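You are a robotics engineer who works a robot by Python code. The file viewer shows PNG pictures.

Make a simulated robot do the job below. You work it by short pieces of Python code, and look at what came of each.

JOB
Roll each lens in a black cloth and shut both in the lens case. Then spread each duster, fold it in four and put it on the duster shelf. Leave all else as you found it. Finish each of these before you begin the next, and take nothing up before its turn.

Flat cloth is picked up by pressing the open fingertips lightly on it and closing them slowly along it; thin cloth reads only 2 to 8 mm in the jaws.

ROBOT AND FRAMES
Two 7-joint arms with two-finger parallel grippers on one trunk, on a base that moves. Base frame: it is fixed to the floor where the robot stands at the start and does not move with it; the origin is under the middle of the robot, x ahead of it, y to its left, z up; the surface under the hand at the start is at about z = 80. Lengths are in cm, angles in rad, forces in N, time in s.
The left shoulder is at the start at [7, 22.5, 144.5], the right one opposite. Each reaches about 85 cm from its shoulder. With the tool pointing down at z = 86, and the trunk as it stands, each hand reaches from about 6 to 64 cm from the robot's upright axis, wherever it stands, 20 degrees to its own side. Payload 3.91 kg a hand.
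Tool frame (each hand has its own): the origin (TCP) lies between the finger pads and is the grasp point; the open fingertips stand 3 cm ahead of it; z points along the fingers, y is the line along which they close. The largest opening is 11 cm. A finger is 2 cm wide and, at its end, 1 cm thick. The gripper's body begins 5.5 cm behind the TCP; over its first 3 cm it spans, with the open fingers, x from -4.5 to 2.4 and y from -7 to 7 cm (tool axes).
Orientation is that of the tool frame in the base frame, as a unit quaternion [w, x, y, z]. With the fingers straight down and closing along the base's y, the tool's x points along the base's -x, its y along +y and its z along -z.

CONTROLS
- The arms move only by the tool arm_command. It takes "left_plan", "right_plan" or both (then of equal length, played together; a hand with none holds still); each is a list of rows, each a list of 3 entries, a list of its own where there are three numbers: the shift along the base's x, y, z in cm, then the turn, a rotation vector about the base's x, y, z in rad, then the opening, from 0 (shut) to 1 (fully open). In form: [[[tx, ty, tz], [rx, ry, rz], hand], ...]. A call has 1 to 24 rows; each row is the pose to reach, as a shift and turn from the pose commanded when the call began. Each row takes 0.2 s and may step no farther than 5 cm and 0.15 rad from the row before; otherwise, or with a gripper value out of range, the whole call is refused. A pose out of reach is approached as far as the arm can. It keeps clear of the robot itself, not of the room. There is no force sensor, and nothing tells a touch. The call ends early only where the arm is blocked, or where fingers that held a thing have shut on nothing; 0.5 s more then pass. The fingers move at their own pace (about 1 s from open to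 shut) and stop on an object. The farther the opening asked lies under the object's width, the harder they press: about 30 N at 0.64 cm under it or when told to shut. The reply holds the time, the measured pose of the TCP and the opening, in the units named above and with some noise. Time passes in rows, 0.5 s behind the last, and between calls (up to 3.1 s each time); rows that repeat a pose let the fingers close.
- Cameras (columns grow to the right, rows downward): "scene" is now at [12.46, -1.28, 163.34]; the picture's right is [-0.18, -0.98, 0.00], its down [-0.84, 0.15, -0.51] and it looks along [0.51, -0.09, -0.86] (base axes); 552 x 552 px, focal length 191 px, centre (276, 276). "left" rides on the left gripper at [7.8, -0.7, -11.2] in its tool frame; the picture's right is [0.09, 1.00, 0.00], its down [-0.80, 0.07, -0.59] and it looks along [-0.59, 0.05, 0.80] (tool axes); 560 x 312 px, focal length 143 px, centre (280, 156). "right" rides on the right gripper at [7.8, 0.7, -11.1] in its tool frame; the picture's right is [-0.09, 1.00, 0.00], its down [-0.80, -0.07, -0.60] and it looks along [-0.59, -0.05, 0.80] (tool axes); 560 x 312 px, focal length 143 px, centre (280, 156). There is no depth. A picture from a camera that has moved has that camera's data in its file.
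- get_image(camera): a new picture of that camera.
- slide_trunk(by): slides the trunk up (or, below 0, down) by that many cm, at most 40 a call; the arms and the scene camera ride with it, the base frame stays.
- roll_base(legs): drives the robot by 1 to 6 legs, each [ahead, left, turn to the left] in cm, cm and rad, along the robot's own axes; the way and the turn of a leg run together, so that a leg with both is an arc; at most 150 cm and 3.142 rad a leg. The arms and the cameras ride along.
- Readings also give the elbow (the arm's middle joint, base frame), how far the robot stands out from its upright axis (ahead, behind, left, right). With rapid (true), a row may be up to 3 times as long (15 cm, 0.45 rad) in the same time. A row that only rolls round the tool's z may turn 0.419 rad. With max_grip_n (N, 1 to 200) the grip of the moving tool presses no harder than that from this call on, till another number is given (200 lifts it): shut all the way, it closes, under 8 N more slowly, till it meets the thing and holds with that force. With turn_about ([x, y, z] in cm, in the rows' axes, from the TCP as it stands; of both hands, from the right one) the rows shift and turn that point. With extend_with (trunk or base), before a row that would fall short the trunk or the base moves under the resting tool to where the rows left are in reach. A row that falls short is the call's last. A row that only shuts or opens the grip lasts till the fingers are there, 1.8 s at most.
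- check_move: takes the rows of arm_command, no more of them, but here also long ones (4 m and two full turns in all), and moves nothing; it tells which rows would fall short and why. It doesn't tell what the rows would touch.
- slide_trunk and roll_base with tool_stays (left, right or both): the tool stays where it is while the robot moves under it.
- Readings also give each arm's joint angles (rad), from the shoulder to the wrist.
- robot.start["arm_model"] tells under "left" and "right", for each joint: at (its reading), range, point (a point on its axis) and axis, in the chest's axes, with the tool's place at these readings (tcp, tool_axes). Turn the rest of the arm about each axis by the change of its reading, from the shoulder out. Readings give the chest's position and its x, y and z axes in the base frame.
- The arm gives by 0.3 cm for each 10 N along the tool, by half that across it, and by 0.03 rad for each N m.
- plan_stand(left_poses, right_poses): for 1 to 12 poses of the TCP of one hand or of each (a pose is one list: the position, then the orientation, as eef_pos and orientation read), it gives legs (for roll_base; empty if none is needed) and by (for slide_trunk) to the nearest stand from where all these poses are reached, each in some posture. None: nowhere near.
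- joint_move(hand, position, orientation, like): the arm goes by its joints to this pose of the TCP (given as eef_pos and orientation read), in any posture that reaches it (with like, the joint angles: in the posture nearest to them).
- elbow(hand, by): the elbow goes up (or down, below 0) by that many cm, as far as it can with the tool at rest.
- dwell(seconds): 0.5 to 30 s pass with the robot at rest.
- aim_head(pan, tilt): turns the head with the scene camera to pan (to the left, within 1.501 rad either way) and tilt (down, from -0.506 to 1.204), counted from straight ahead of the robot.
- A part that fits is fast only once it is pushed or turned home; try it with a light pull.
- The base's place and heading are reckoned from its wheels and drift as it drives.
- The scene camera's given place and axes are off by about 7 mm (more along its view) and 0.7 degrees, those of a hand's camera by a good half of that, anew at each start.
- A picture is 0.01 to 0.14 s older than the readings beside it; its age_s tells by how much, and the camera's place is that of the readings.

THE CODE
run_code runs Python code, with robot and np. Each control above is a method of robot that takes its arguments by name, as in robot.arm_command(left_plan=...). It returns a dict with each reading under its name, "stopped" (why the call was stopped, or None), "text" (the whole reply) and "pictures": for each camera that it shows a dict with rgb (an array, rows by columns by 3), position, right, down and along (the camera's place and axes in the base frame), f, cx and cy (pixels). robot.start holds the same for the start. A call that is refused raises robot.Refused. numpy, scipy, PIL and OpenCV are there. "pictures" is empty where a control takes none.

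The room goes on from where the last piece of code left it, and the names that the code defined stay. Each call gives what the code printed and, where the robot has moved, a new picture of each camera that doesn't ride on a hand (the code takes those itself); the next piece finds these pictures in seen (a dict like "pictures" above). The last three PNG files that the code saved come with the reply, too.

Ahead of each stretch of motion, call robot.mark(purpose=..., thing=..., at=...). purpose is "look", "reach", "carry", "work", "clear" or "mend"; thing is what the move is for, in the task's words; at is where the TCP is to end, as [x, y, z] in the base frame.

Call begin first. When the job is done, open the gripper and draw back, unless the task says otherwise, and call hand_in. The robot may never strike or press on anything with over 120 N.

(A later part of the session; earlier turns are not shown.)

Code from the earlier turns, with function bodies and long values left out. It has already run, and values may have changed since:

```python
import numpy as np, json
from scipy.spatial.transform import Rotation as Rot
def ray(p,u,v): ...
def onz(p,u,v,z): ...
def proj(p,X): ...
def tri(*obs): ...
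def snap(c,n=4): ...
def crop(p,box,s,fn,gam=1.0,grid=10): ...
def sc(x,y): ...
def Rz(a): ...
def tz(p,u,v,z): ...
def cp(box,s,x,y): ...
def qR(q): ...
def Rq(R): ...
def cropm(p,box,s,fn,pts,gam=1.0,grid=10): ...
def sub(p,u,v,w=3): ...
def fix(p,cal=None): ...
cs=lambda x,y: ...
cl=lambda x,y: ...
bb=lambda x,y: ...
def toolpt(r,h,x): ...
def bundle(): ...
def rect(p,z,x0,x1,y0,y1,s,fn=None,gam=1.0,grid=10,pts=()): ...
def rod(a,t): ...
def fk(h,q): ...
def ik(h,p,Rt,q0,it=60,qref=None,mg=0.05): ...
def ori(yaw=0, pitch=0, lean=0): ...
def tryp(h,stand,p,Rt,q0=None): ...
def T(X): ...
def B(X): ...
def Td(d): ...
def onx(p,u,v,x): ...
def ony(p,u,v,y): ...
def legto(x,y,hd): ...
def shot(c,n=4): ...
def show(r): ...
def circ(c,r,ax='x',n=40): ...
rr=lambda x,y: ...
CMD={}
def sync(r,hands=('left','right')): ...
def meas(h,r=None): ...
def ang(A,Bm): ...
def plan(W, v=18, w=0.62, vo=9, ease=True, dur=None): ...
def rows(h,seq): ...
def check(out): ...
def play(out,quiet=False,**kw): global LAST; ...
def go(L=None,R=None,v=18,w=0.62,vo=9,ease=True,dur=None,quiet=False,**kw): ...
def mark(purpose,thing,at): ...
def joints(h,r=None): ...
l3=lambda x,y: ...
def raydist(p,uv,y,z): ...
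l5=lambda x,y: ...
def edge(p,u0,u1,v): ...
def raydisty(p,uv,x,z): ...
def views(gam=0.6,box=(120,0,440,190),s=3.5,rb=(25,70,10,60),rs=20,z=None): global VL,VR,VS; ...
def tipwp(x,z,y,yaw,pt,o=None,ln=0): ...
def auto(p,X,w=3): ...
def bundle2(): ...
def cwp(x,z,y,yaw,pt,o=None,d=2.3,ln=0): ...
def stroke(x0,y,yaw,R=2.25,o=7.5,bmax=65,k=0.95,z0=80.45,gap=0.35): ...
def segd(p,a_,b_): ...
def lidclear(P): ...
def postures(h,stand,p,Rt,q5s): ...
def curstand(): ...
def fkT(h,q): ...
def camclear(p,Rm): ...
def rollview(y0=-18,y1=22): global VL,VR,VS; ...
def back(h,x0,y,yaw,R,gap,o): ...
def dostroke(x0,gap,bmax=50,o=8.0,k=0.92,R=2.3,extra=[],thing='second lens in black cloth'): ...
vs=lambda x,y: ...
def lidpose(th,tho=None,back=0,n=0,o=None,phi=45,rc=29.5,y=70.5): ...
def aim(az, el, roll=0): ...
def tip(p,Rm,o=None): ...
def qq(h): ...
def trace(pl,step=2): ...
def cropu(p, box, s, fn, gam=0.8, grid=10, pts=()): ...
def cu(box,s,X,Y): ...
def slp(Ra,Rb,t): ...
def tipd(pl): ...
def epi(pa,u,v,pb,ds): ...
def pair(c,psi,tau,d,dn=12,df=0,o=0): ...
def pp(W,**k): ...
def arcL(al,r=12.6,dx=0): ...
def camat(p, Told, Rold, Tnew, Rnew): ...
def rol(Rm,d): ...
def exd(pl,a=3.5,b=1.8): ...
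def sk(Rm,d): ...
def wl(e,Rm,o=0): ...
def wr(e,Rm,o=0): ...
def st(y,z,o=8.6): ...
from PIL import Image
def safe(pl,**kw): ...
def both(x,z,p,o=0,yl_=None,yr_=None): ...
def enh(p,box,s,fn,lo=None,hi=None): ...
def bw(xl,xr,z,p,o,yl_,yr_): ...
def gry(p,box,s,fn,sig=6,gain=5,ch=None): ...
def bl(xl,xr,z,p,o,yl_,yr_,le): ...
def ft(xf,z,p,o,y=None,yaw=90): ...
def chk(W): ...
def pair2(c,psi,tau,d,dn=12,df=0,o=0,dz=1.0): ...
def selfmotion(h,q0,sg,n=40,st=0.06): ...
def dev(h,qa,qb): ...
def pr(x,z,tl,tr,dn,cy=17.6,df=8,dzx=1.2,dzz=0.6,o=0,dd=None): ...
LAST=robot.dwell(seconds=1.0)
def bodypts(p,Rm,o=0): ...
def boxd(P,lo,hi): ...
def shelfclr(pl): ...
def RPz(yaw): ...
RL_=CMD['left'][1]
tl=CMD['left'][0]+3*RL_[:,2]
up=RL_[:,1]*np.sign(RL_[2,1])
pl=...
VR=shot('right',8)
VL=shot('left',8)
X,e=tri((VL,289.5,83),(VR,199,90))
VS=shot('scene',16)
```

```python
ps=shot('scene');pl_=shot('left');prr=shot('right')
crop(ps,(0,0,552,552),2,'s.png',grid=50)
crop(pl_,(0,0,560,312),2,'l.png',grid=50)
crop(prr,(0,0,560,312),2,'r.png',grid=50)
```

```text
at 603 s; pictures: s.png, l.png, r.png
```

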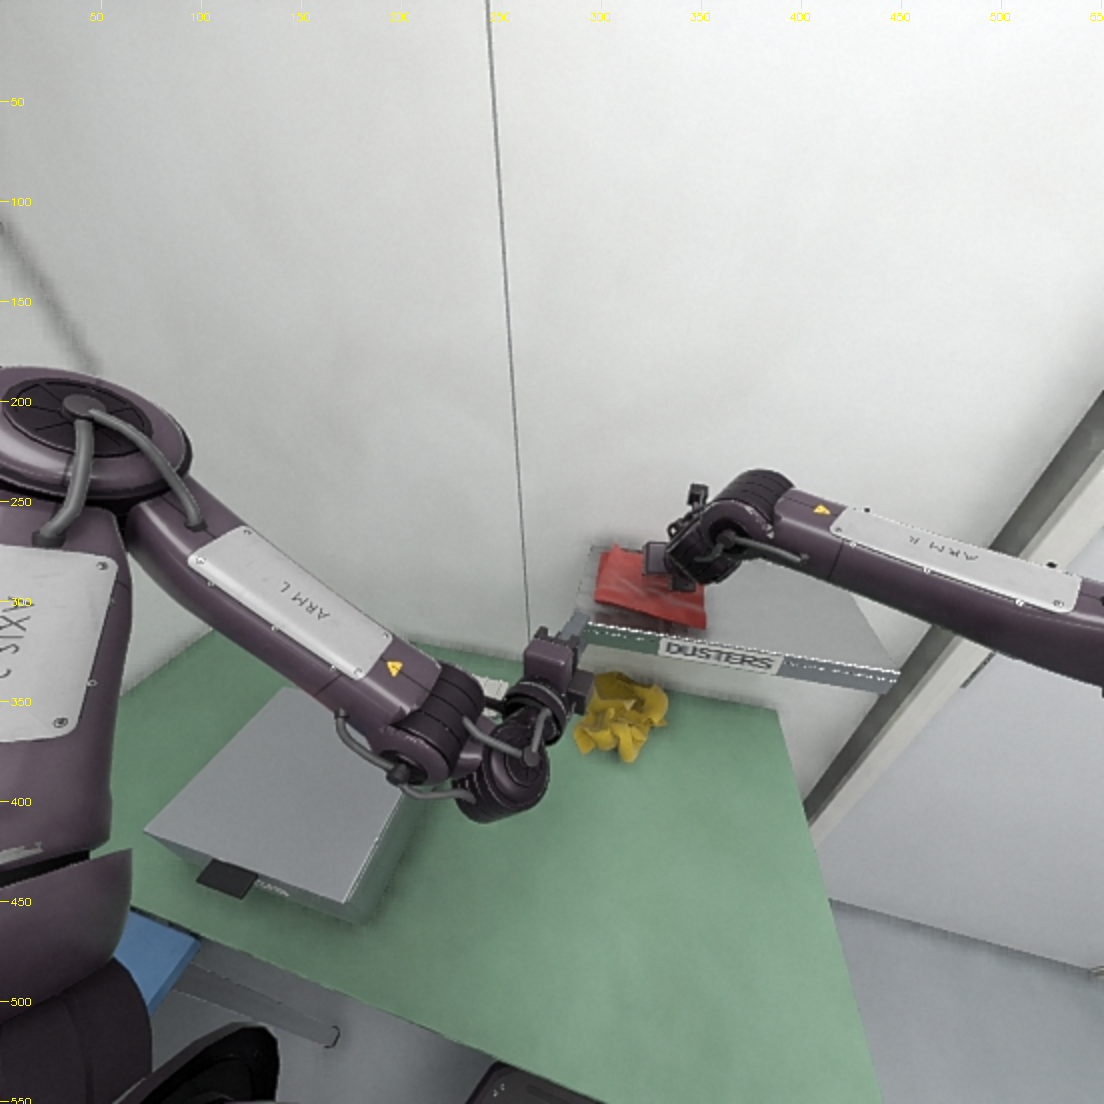

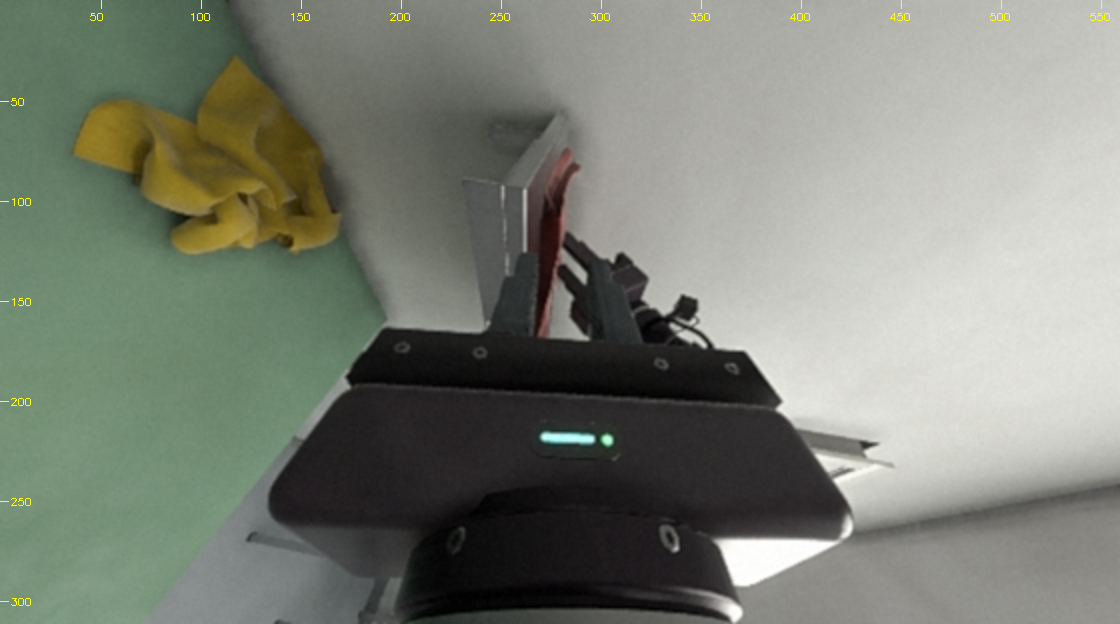

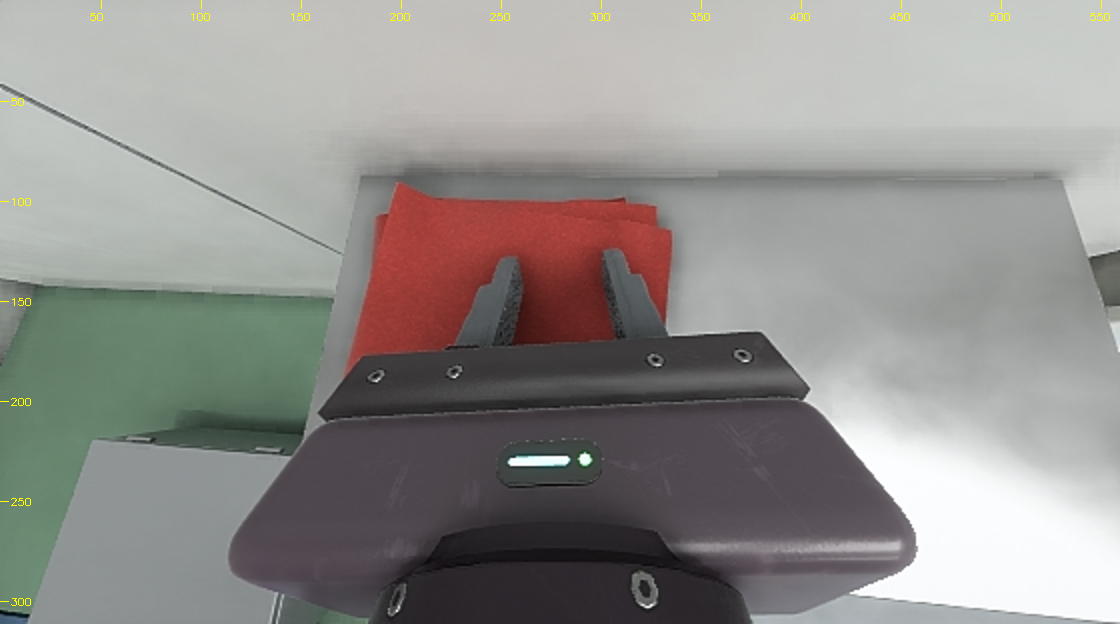

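```python
ps=shot('scene',12);pl_=shot('left',12)
crop(pl_,(25,15,185,140),7,'l.png',gam=0.7,grid=10)
crop(ps,(275,325,345,390),14,'s.png',gam=0.8,grid=10)
rect(pl_,80.5,62,90,2,36,30,'r.png',gam=0.7,grid=5)
print(LAST['text'])
```

```text
time_s: 603.0
left_eef_pos: [64.03, -1.31, 121.68]
left_orientation: [0.581, 0.661, 0.362, 0.308]
left_width: 2.88
left_joint angles: [2.238, 0.541, -2.578, 2.436, 0.119, -1.414, 0.695]
left_elbow: [58.1, 32.5, 149.9]
right_eef_pos: [77.24, -21.1, 121.12]
right_orientation: [0.067, 0.901, -0.145, 0.404]
right_width: 4.48
right_joint angles: [1.759, 0.36, -1.676, 1.408, -1.021, -0.487, -0.747]
right_elbow: [34.7, -32.0, 140.2]
left joints allow a turn about the tool's z of: [4.712, -2.269]
right joints allow a turn about the tool's z of: [6.283, -2.793]
trunk travel left (down, up): [-84.4, 9.6]
robot x, y, heading: [16.5, 11.43, -0.441]
stands out: [72.0, 26.0, 45.0, 38.0]
chest position: [16.74, 11.21, 134.95]
chest axes: [[0.903, -0.4297, -0.0039], [0.4297, 0.903, -0.0004], [0.0037, -0.0013, 1.0]]
head pan, tilt: [0.251, 0.579]
at 603 s; pictures: l.png, s.png, r.png
```

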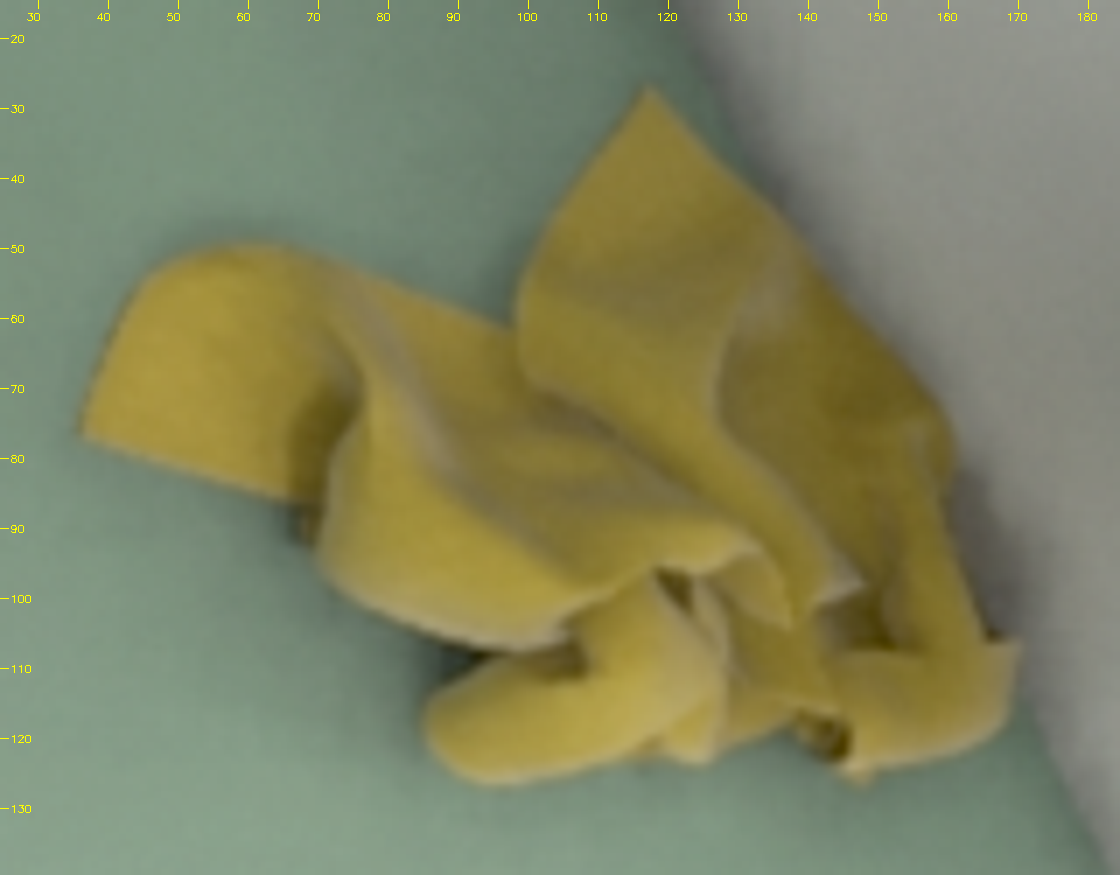

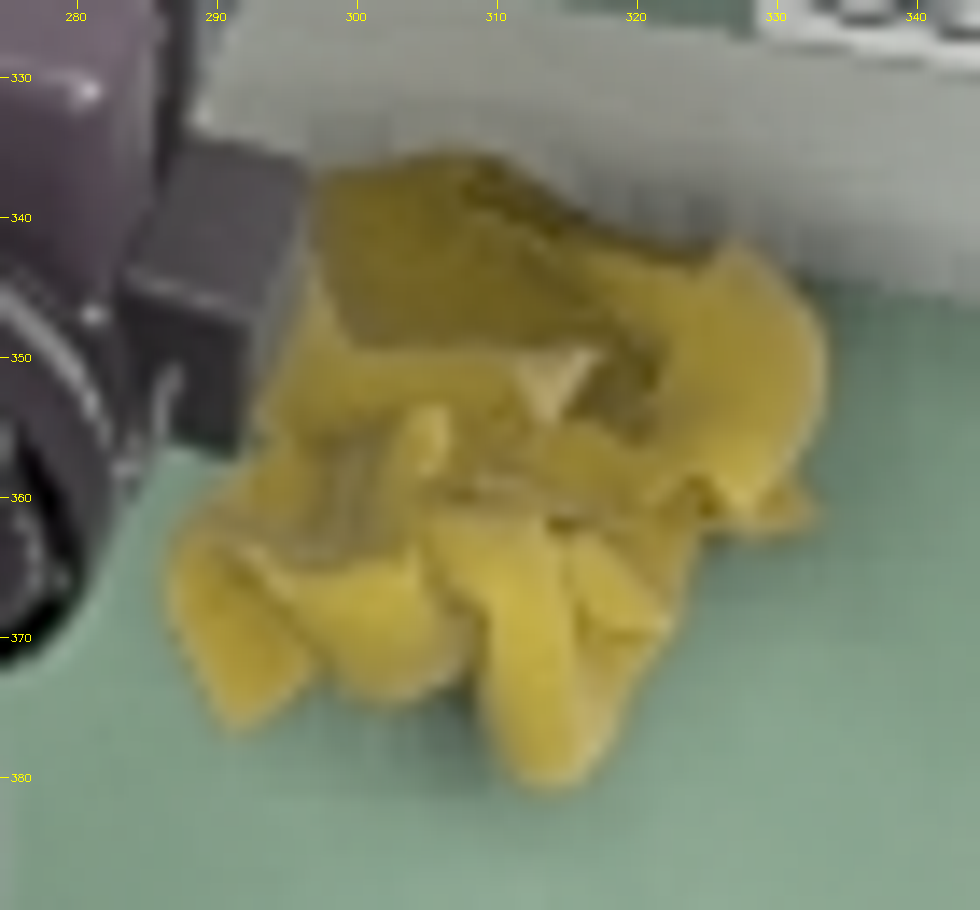

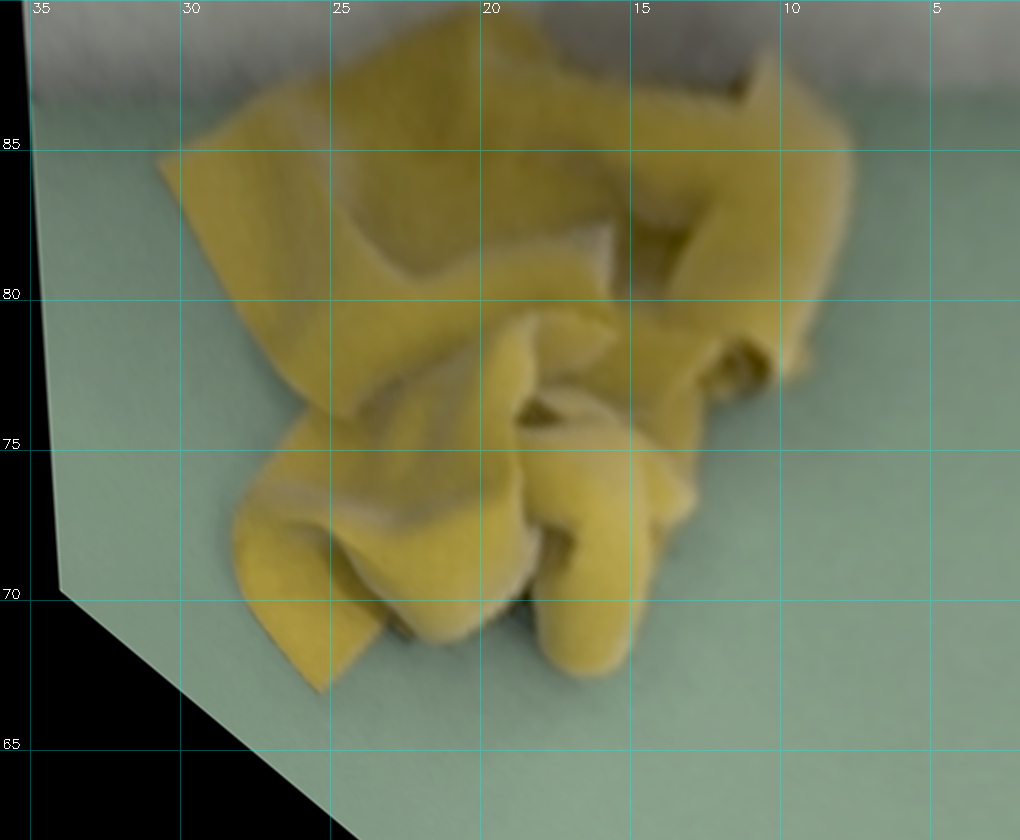

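```python
A0=tz(pl_,36.3,76.5,80.3);print('A',A0,tz(ps,291.5,377,80.3))
RA=Rz(np.radians(-48))@ori(90,5)
for zs in (135,130,126,123):
    q,ep,er,P=tryp('right',(10.5,17.3,0,zs),tip((68.3,25.6,80.1),RA)[0],RA,qq('right'))
    print(zs,q.round(2),round(ep,2),round(er,3),P[3].round(1),P[4].round(1),P[5].round(1))
R0_=CMD['right'][1];RL0=CMD['left'][1]
print(np.degrees(ang(R0_,RA)))
def Rr(t): # yaw and tilt blended separately
    yaw=187+(42-187)*t
    zt=R0_[:,2]*(1-min(1,t*1.3))+RA[:,2]*min(1,t*1.3);zt/=np.linalg.norm(zt)
    ax=np.cross([0,0,-1],zt);s=np.linalg.norm(ax)
    return Rot.from_rotvec(ax/s*np.arcsin(s)).as_matrix()@ori(yaw,0)
print(np.degrees(ang(Rr(0),R0_)),np.degrees(ang(Rr(1),RA)))
WR=[tip((81.0,14.0,122.3),R0_,4.5),tip((69,12,125),Rr(0.12),4),tip((56,11,119),Rr(0.42),3.5),tip((54,15,106),Rr(0.75),3)]
WL=[tip((60,26.5,121.2),ori(-92,80),2.9),tip((56,32,120),ori(-95,66),3),tip((52,38,115),ori(-102,45),3),tip((51,41,108),ori(-112,22),3)]
pl=plan({'left':WL,'right':WR},v=[7,20,22,22],w=0.7)
print(len(pl['left']),check(pl));print(shelfclr(pl))
```

```text
A [67.04 25.42 80.3 ] [66.98 25.3  80.3 ]
135 [ 0.84 -0.35 -0.56  0.29 -0.22 -1.11  0.11] 3.44 0.048 [ 39.1   6.1 117.8] [ 61.3  18.8 105. ] [ 66.1  23.5 101.8]
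130 [ 0.87 -0.35 -0.54  0.4  -0.38 -1.26  0.25] 1.48 0.017 [ 39.5   6.1 113.4] [ 62.8  19.9 104.1] [ 67.   25.6 101.8]
126 [ 0.86 -0.35 -0.5   0.53 -0.5  -1.4   0.35] 0.12 0.001 [ 39.5   6.  109.4] [ 63.5  20.5 103.5] [ 67.   26.9 102. ]
123 [ 0.81 -0.35 -0.45  0.68 -0.44 -1.53  0.26] 0.03 0.0 [ 38.6   6.  105.1] [ 62.9  20.8 102.5] [ 67.  27. 102.]
146.120321180907
1.3427115152917195e-14 4.572396759383626e-15
20 left hand would fall short: row 6, 7, 8, 9, 10, 11, 12, 13, 14, 15, 16, 17, 18, 19, 20 (row 6: joint 4, 5 at its end (1 is at the shoulder); short by 2.0 cm and 0.07 rad; another posture of the arm reaches the last pose; with extend_with the robot looks for a place from which the rows are in reach)
{'left': [4.6, 5.1, 5.8, 6.8, 8.2, 9.4, 10.2, 11.1, 12.0, 12.8, 13.7, 14.3, 14.7, 15.1, 15.5, 15.5, 15.1, 14.7, 14.5, 14.4], 'right': [0.5, 1.6, 2.9, 3.9, 4.8, 5.5, 5.4, 5.4, 6.3, 6.6, 6.9, 7.3, 7.3, 7.6, 7.9, 7.6, 6.2, 5.2, 4.6, 4.2]}
at 603 s; pictures: scene
```

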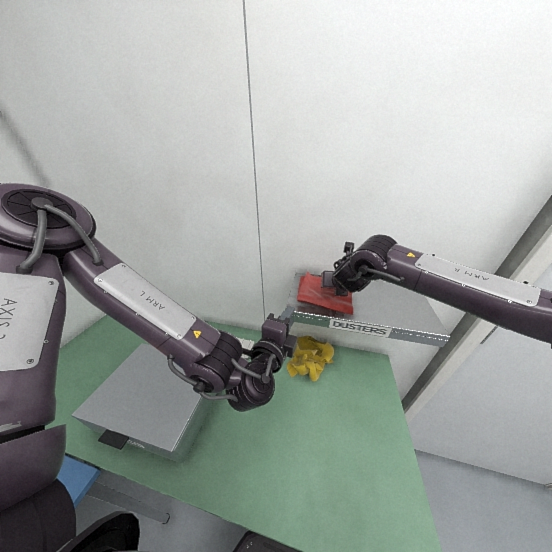

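```python
WL=[tip((61,26.2,120.2),ori(-91,80),2.9),tip((60.5,30,115),ori(-95,66),3),tip((58,35,109),ori(-102,45),3),tip((54,40,105),ori(-112,22),3)]
pl=plan({'left':WL,'right':WR},v=[7,20,22,22],w=0.7)
print(len(pl['left']),check(pl));print(shelfclr(pl))
```

```text
20 every row is in reach
{'left': [4.5, 4.7, 4.9, 5.1, 4.5, 4.2, 4.4, 4.8, 5.3, 6.1, 7.0, 8.1, 9.2, 9.6, 9.8, 10.1, 10.4, 10.8, 11.1, 11.3], 'right': [0.5, 1.6, 2.9, 3.9, 4.8, 5.5, 5.4, 5.4, 6.3, 6.6, 6.9, 7.3, 7.3, 7.6, 7.9, 7.6, 6.2, 5.2, 4.6, 4.2]}
at 603 s; pictures: scene
```

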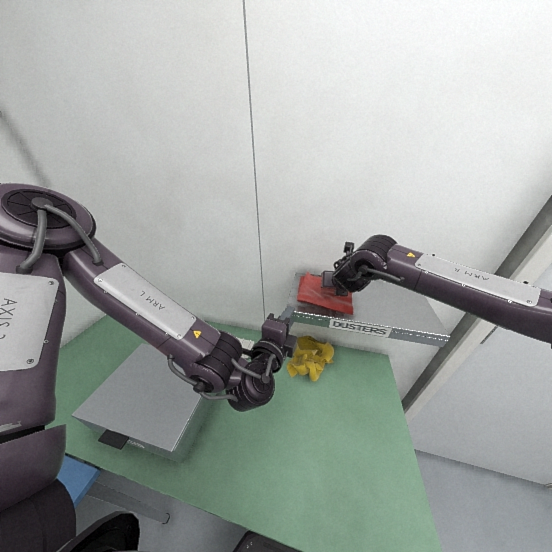

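```python
mark('clear','red duster',WR[-1][0])
safe(pl)
ps=shot('scene',8);crop(ps,(280,255,380,335),10,'s.png',gam=0.8,grid=10)
prr=shot('right');crop(prr,(0,0,560,312),2,'r.png',grid=50)
```

```text
left [ 52.8   39.96 107.83] err [-0.07 -0.04  0.05] aerr 0.004 w 2.88 q [-0.11 -0.04  0.04  2.35 -0.07 -1.85 -1.93] elb [ 15.69  38.54 104.9 ]
right [ 53.72  15.15 109.02] err [-0.05 -0.04  0.03] aerr 0.006 w 3.07 q [ 1.98  0.18 -2.01  1.8  -1.2   0.23  1.77] elb [ 44.42  -9.17 146.  ]
t 608.0 chest 134.88 rows 20
at 608 s; pictures: scene, s.png, r.png
```

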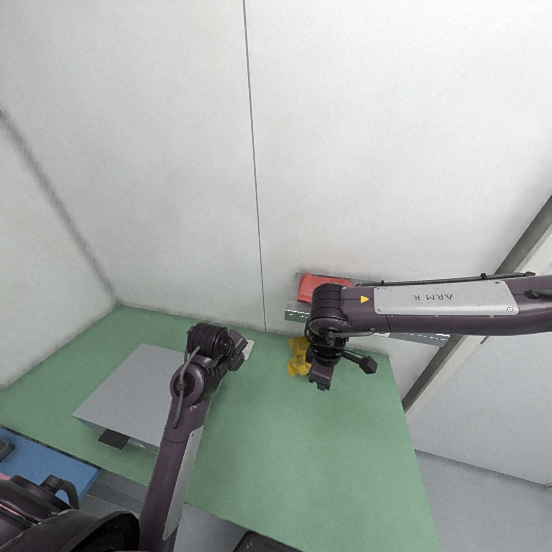

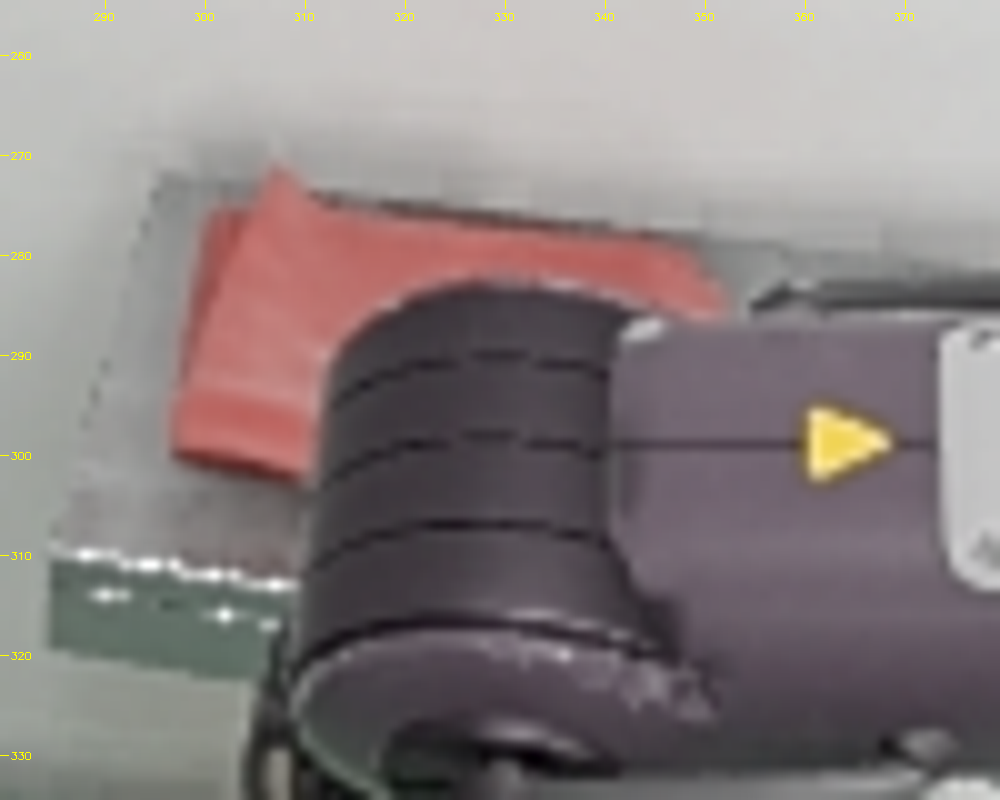

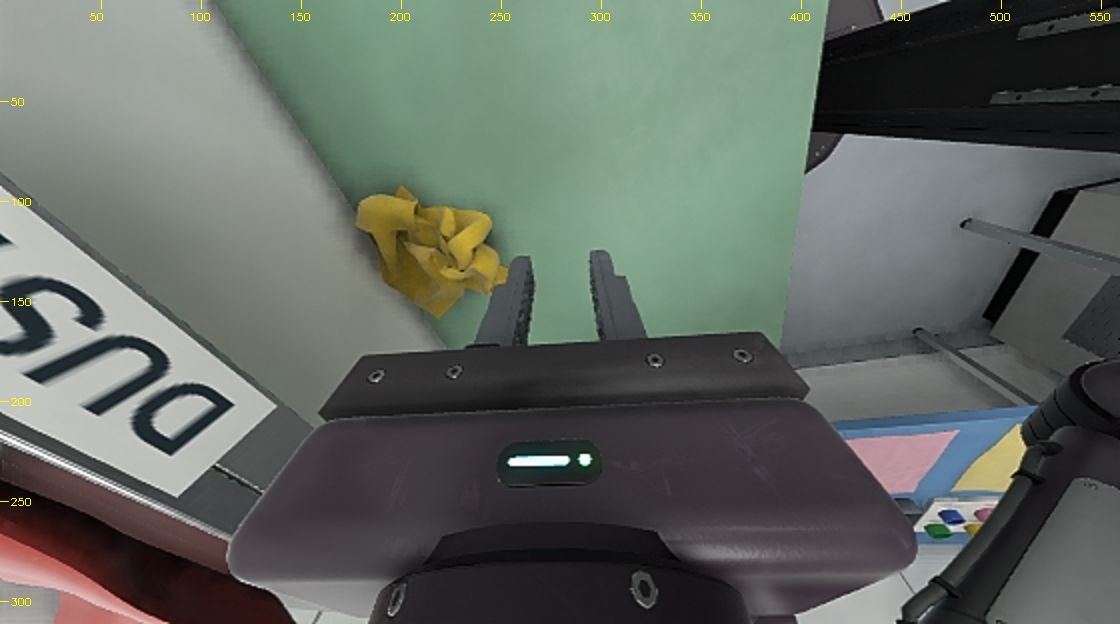

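```python
mark('reach','yellow duster',(68,25.6,83))
LAST=robot.slide_trunk(by=-12);oL,oR=CMD['left'][2],CMD['right'][2];sync(LAST);CMD['left'][2],CMD['right'][2]=oL,oR
print(LAST['stopped'],curstand(),meas('left')[0],meas('right')[0],qq('left'),qq('right'))
ps=shot('scene',8);pl_=shot('left',8);prr=shot('right',8)
def around(p,X,r,s,fn,gam=0.75,flip=False,pts=()):
    u,v=proj(p,B(np.array(X,float)));H,W=p['rgb'].shape[:2]
    box=(int(max(0,u-r)),int(max(0,v-r)),int(min(W,u+r)),int(min(H,v+r)))
    if flip: cropu(p,box,s,fn,gam=gam,pts=pts)
    else: crop(p,box,s,fn,gam=gam)
around(pl_,(72,24,82),60,8,'l.png',flip=True)
around(prr,(74,22,82),70,7,'r.png',flip=True)
```

```text
None (np.float64(10.241205560739894), np.float64(17.279482303086233), np.float64(-0.001510938199672962), np.float64(122.88)) [52.85 39.96 95.93] [53.77 15.16 97.06] [-0.1  -0.04  0.04  2.35 -0.07 -1.85 -1.94] [ 1.98  0.18 -2.    1.79 -1.21  0.23  1.77]
at 610 s; pictures: scene, l.png, r.png
```

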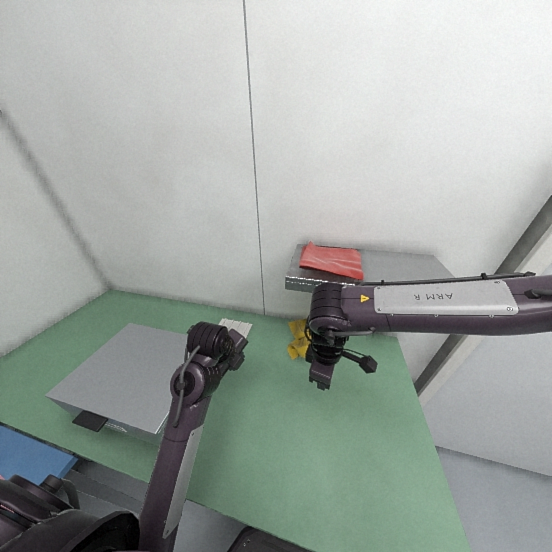

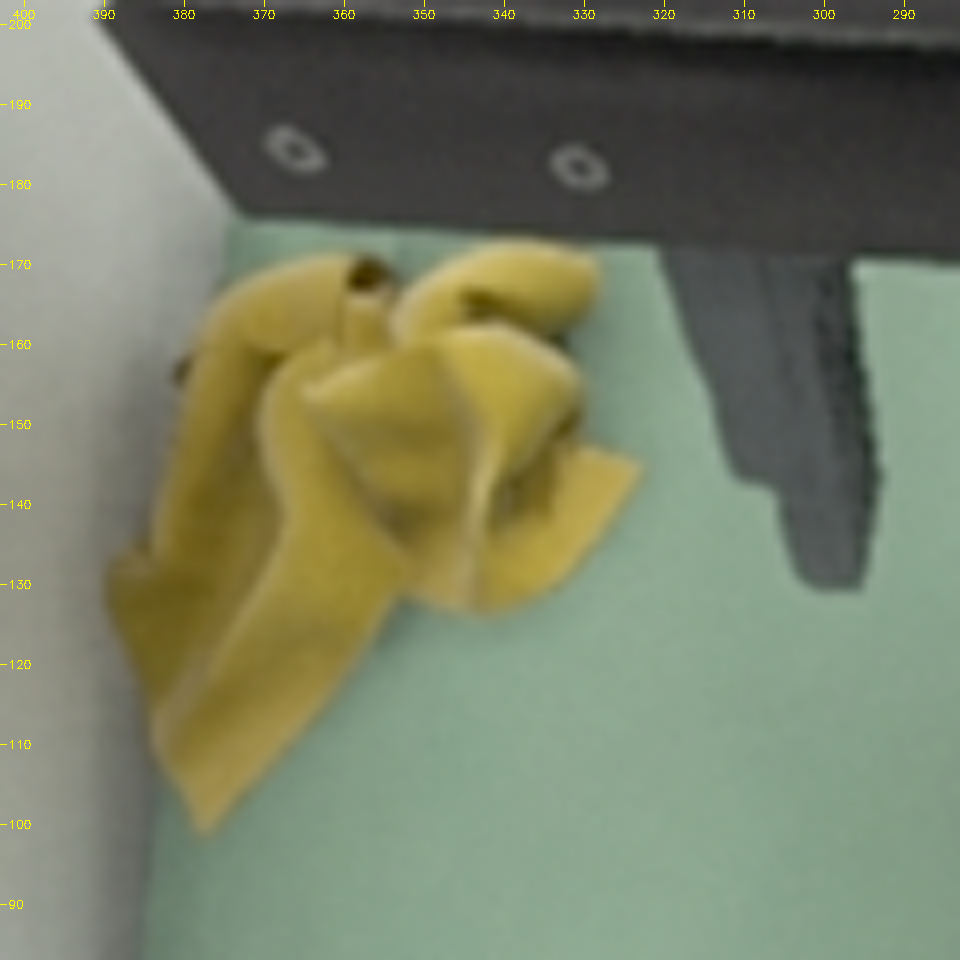

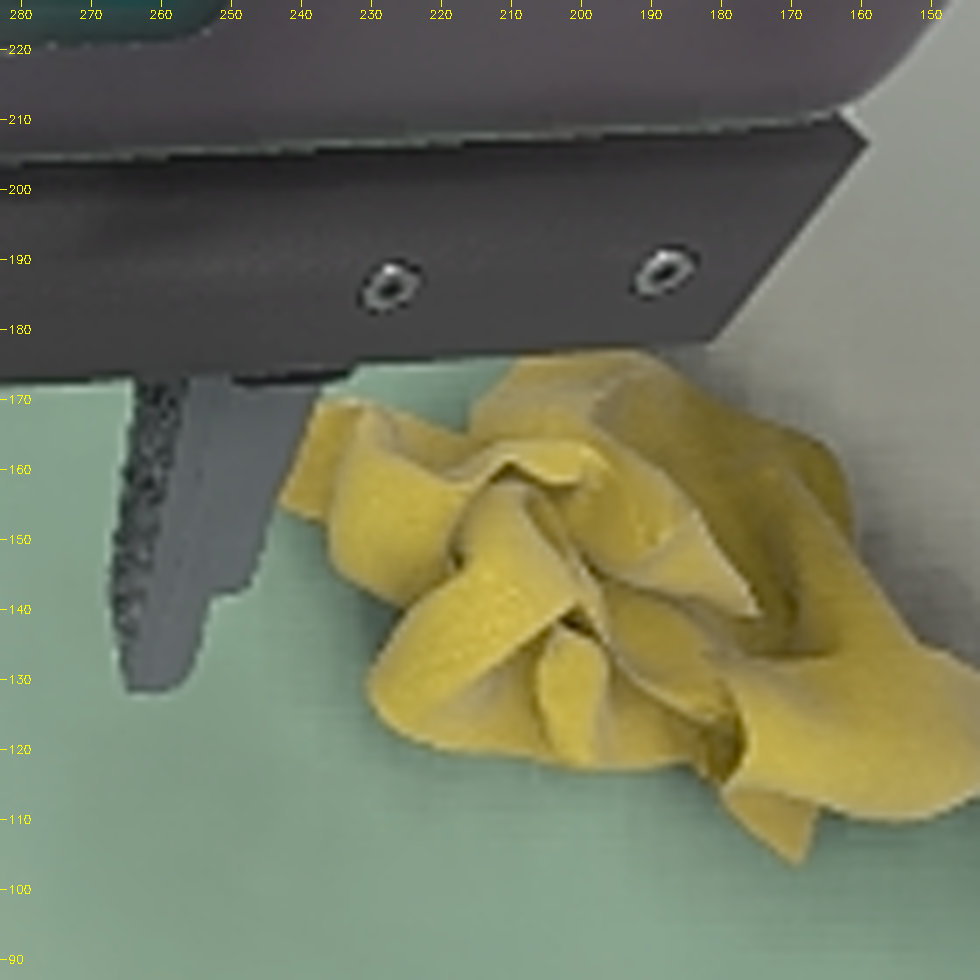

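```python
X,e=tri((pl_,323.0,144.8),(prr,243.2,154.6));print('A',T(X),e)
for z in (80.2,80.6):
    print(z,[tz(pl_,u,v,z).round(2) for u,v in [(323,144.8),(327,138.3),(332,131.7),(331,147.6),(377.6,98.8),(364,114)]])
    print(z,[tz(prr,u,v,z).round(2) for u,v in [(243.2,154.6),(240.5,162),(236.5,152.5),(168.8,103.2)]])
a=rect(pl_,80.3,63,78,17,32,36,gam=0.75,grid=2);b=rect(prr,80.3,63,78,17,32,36,gam=0.75,grid=2)
Image.fromarray(np.hstack([a,b])).save('r.png')
```

```text
A [67.92 24.44 79.21] [array([ 0.8, -0.1]), array([ 0.8, -0.4])]
80.2 [array([67.06, 25.33, 80.2 ]), array([68.48, 26.65, 80.2 ]), array([70.16, 27.82, 80.2 ]), array([69.36, 23.17, 80.2 ]), array([84.67, 30.7 , 80.2 ]), array([80.39, 28.31, 80.2 ])]
80.2 [array([67.59, 23.97, 80.2 ]), array([69.27, 25.91, 80.2 ]), array([68.99, 23.02, 80.2 ]), array([77.71,  8.57, 80.2 ])]
80.6 [array([66.82, 25.65, 80.6 ]), array([68.22, 26.95, 80.6 ]), array([69.87, 28.1 , 80.6 ]), array([69.09, 23.52, 80.6 ]), array([84.17, 30.94, 80.6 ]), array([79.95, 28.59, 80.6 ])]
80.6 [array([67.36, 23.75, 80.6 ]), array([69.01, 25.67, 80.6 ]), array([68.73, 22.81, 80.6 ]), array([77.33,  8.58, 80.6 ])]
at 610 s; pictures: r.png
```

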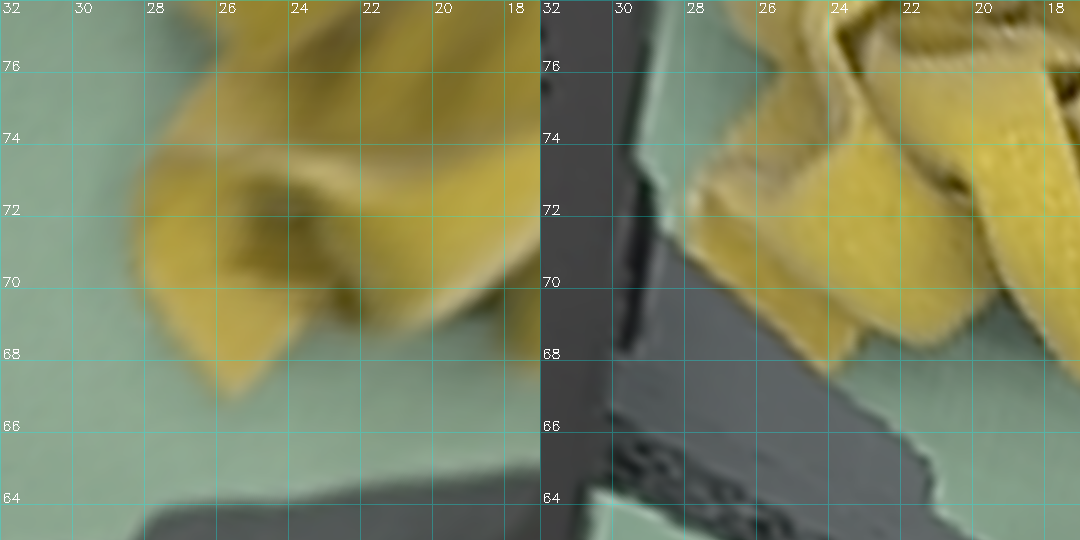

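```python
RA=Rz(np.radians(-47))@ori(90,5)
nA=np.array([np.cos(np.radians(-47)),np.sin(np.radians(-47)),0]);eA=np.array([np.cos(np.radians(43)),np.sin(np.radians(43)),0])
E=np.array([67.05,25.3,0])+1.3*eA
CA=E+0.7*nA;print(CA)
Ry=lambda d:Rot.from_euler('y',-d,degrees=True).as_matrix()
WR=[tip((59.5,20.5,87.3),Ry(12)@Rz(np.radians(-32))@ori(90,3),3),tip((66.0,25.2,84.2),Ry(10)@Rz(np.radians(-45))@ori(90,5),3),tip((CA[0]-0.5,CA[1]+0.3,82.6),Ry(2)@RA,3)]
pl=plan({'right':WR},v=[16,13,7],w=0.6)
print(len(pl['right']),check(pl),shelfclr(pl))
q=qq('right');st=curstand()
for w in pl['right']:
    x,y,hd,zs=st;Rc=Rz(hd);c=np.array([x,y,zs])
    q,ep,er=ik('right',Rc.T@(w[0]-c),Rc.T@w[1],q,qref=q)
    P=fkT('right',q)[2]
    seg=np.array([P[3]+(P[5]-P[3])*t for t in np.linspace(0,1,15)]+[P[4],P[5],P[6]])
    print(q.round(2),round(ep,2),P[3].round(1),P[4].round(1),P[5].round(1),boxd(seg,(65.7,-14.4,114),(88,28.4,118.3)).min().round(1))
```

```text
[68.48 25.67  0.  ]
11 right hand would fall short: row 10, 11 (row 10: the arm can't take that pose from this posture; short by 0.9 cm and 0.052 rad; no clear posture reaches the last pose from here; it does with the base 10.0 cm ahead and 0.0 to the left; it does with the tool turned by [0.227, -0.122, 0.017] rad about the base axes; with extend_with the robot looks for a place from which the rows are in reach) {'right': [6.7, 6.1, 5.7, 5.6, 5.3, 5.2, 5.9, 6.7, 7.7, 8.4, 8.8]}
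[ 1.95  0.17 -2.01  1.77 -1.19  0.2   1.8 ] 0.0 [ 44.9  -8.5 133.2] [ 50.2  17.3 122.3] [ 52.4  16.9 115.1] 13.3
[ 1.9   0.13 -2.03  1.72 -1.17  0.14  1.88] 0.0 [ 45.5  -7.4 131.9] [ 50.7  18.2 120.4] [ 52.7  17.9 113.2] 13.0
[ 1.85  0.08 -2.04  1.65 -1.14  0.06  1.97] 0.0 [ 46.   -5.9 130.3] [ 51.3  19.4 118.3] [ 53.1  19.2 111.1] 12.9
[ 1.8   0.03 -2.05  1.57 -1.12 -0.    2.06] 0.0 [ 46.4  -4.4 128.8] [ 52.   20.7 116.5] [ 53.7  20.5 109.2] 12.9
[ 1.75 -0.03 -2.06  1.46 -1.11 -0.01  2.1 ] 0.0 [ 46.5  -2.5 127.5] [ 53.3  22.4 115.2] [ 55.   22.1 107.9] 12.2
[ 1.71 -0.11 -2.08  1.3  -1.11  0.02  2.1 ] 0.0 [ 46.3  -0.2 126.1] [ 55.1  24.3 114.2] [ 57.1  23.9 107. ] 10.6
[ 1.67 -0.2  -2.1   1.12 -1.11  0.07  2.09] 0.0 [ 45.9   2.3 124.8] [ 56.9  26.1 113.4] [ 59.2  25.6 106.2] 8.8
[ 1.62 -0.27 -2.12  0.95 -1.12  0.12  2.08] 0.0 [ 45.4   4.3 123.4] [ 58.5  27.3 112.5] [ 61.   26.6 105.5] 7.4
[ 1.54 -0.35 -2.1   0.7  -1.18  0.19  1.94] 0.0 [ 44.4   6.7 121.1] [ 60.9  28.2 112. ] [ 63.4  27.1 105. ] 5.2
[ 1.15 -0.35 -0.78  0.37 -1.24 -1.09  1.13] 0.0 [ 42.8   6.4 112.9] [ 66.8  21.2 108.7] [ 65.2  27.4 104.6] 5.3
[ 1.07 -0.35 -0.58  0.42 -1.1  -1.3   0.93] 0.0 [ 42.1   6.1 111. ] [ 66.5  20.3 107. ] [ 65.9  27.4 104.5] 7.0
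at 610 s; pictures: scene
```

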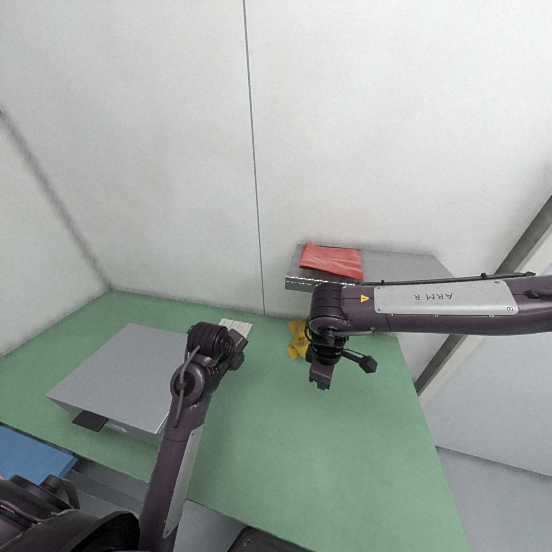

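```python
azv=lambda a:np.array([np.cos(np.radians(a)),np.sin(np.radians(a)),0])
RA=Rz(np.radians(47))@ori(-90,5)
nA=azv(47);eA=azv(-43);A0=np.array([67.05,25.3,0])
E=A0+1.1*eA;CA=E+0.7*nA;print(CA)
WL=[tip((60.5,33,88.5),Ry(14)@ori(-80,0),3),tip((66.0,26.3,84.8),Ry(9)@Rz(np.radians(40))@ori(-90,3),3),tip((CA[0]-0.5,CA[1]-0.1,82.8),Ry(2)@RA,3)]
WR=[tip((53,8,93.5),ori(88,6),3),tip((52.3,3,92.5),ori(97,9),3),tip((52,2,92),ori(100,10),3)]
pl=plan({'left':WL,'right':WR},v=[16,13,7],w=0.7)
print(len(pl['right']),check(pl),shelfclr(pl))
def armclr(h,seq,pr_=True):
    q=qq(h);x,y,hd,zs=curstand();Rc=Rz(hd);c=np.array([x,y,zs])
    for w in seq:
        q,ep,er=ik(h,Rc.T@(w[0]-c),Rc.T@w[1],q,qref=q)
        P=fkT(h,q)[2]
        seg=np.array([P[3]+(P[4]-P[3])*t for t in np.linspace(0,1,15)]+[P[5],P[6]])
        print(q.round(2),round(ep,2),P[3].round(1),P[4].round(1),P[5].round(1),boxd(seg,(65.7,-14.4,114),(88,28.4,118.3)).min().round(1))
armclr('left',pl['left'])
```

```text
[68.33 25.06  0.  ]
13 every row is in reach {'left': [13.3, 11.6, 10.1, 8.3, 5.9, 4.4, 4.1, 4.8, 5.7, 6.5, 7.5, 8.3, 8.6], 'right': [6.6, 6.9, 7.2, 7.6, 8.0, 8.4, 8.8, 9.1, 9.4, 9.7, 9.9, 10.1, 10.2]}
[-0.08 -0.02  0.01  2.3  -0.06 -1.85 -1.87] 0.0 [16.7 39.3 92.8] [ 40.5  39.7 108.6] [ 46.4  39.4 113.2] 21.3
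[-0.03  0.02 -0.05  2.24 -0.03 -1.85 -1.73] 0.0 [18.  40.2 92.9] [ 42.1  38.7 108.1] [ 48.1  38.1 112.6] 19.6
[ 0.02  0.05 -0.11  2.15  0.   -1.86 -1.57] 0.0 [19.7 40.9 93. ] [ 44.1  37.4 107.5] [ 50.2  36.5 111.8] 17.6
[ 0.08  0.06 -0.17  2.07  0.04 -1.86 -1.43] 0.0 [21.5 41.2 93.2] [ 46.1  36.  106.9] [ 52.3  35.  111. ] 15.3
[ 0.14  0.05 -0.22  1.98  0.09 -1.86 -1.31] 0.0 [23.2 41.  93.5] [ 48.   34.6 106.3] [ 54.3  33.6 110.2] 13.1
[ 0.2   0.06 -0.27  1.89  0.14 -1.84 -1.18] 0.0 [24.9 40.9 93.9] [ 49.6  33.  105.7] [ 56.1  31.9 109.3] 11.2
[ 0.26  0.05 -0.34  1.8   0.19 -1.82 -1.04] 0.0 [26.5 40.7 94.4] [ 51.2  31.  105.1] [ 57.8  29.8 108.5] 9.8
[ 0.32  0.04 -0.4   1.7   0.25 -1.8  -0.92] 0.0 [28.2 40.2 95. ] [ 52.7  29.  104.5] [ 59.4  27.8 107.6] 9.0
[ 0.37  0.02 -0.44  1.6   0.3  -1.77 -0.81] 0.0 [29.6 39.4 95.6] [ 54.1  27.3 103.9] [ 60.9  26.2 106.8] 8.6
[ 0.42 -0.01 -0.46  1.51  0.34 -1.76 -0.74] 0.0 [30.8 38.6 96.3] [ 55.5  26.  103.4] [ 62.4  25.1 106.1] 8.6
[ 0.47 -0.04 -0.46  1.42  0.35 -1.76 -0.7 ] 0.0 [32.1 37.7 97. ] [ 57.   25.1 103. ] [ 64.   24.2 105.4] 8.7
[ 0.5  -0.06 -0.46  1.34  0.36 -1.76 -0.68] 0.0 [33.  37.1 97.6] [ 58.1  24.5 102.7] [ 65.3  23.7 104.9] 9.1
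[ 0.52 -0.07 -0.46  1.31  0.36 -1.76 -0.67] 0.0 [33.3 36.8 97.9] [ 58.6  24.3 102.6] [ 65.8  23.6 104.7] 9.3
at 610 s; pictures: scene
```

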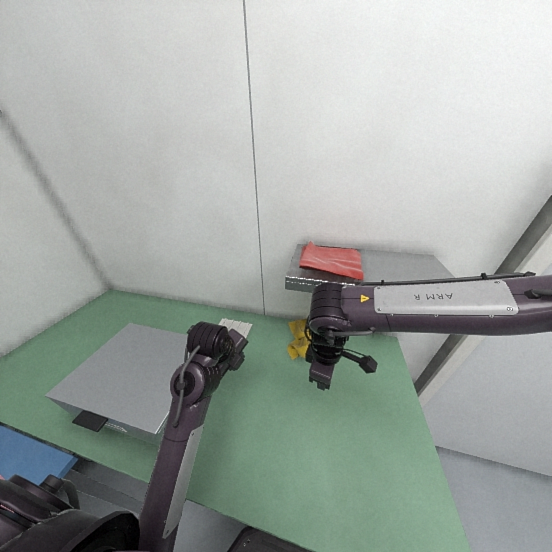

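```python
WL=[tip((59.5,33,86.6),Ry(14)@ori(-80,0),3),tip((65.5,26.5,83.8),Ry(9)@Rz(np.radians(40))@ori(-90,3),3),tip((CA[0]-0.5,CA[1]-0.1,82.5),Ry(2)@RA,3)]
pl=plan({'left':WL,'right':WR},v=[16,13,7],w=0.7)
mark('reach','yellow duster',tip((CA[0],CA[1],80.05),RA)[0])
safe(pl)
print(fkT('left',qq('left'))[2][3:6].round(1))
pl_=shot('left',8);prr=shot('right',8)
around(pl_,(69,25,81),60,8,'l.png',flip=True)
around(prr,(72,20,82),75,6,'r.png',flip=True)
a=rect(pl_,80.3,63,75,19,31,45,gam=0.75,grid=1);b=rect(prr,80.3,63,75,19,31,45,gam=0.75,grid=1)
Image.fromarray(np.hstack([a,b])).save('s.png')
```

```text
left [67.57 24.76 85.38] err [ 0.02 -0.01 -0.1 ] aerr 0.005 w 2.88 q [ 0.5  -0.06 -0.45  1.33  0.33 -1.76 -0.65] elb [32.92 36.92 97.6 ]
right [51.46  2.   94.91] err [-0.02 -0.   -0.04] aerr 0.012 w 3.07 q [ 2.03  0.68 -2.15  2.17 -1.11 -0.03  1.24] elb [ 38.94 -23.13 132.6 ]
t 613.8 chest 122.89 rows 13
[[ 33.1  36.9  97.6]
 [ 58.5  24.6 102.5]
 [ 65.6  23.7 104.6]]
at 614 s; pictures: scene, l.png, r.png, s.png
```

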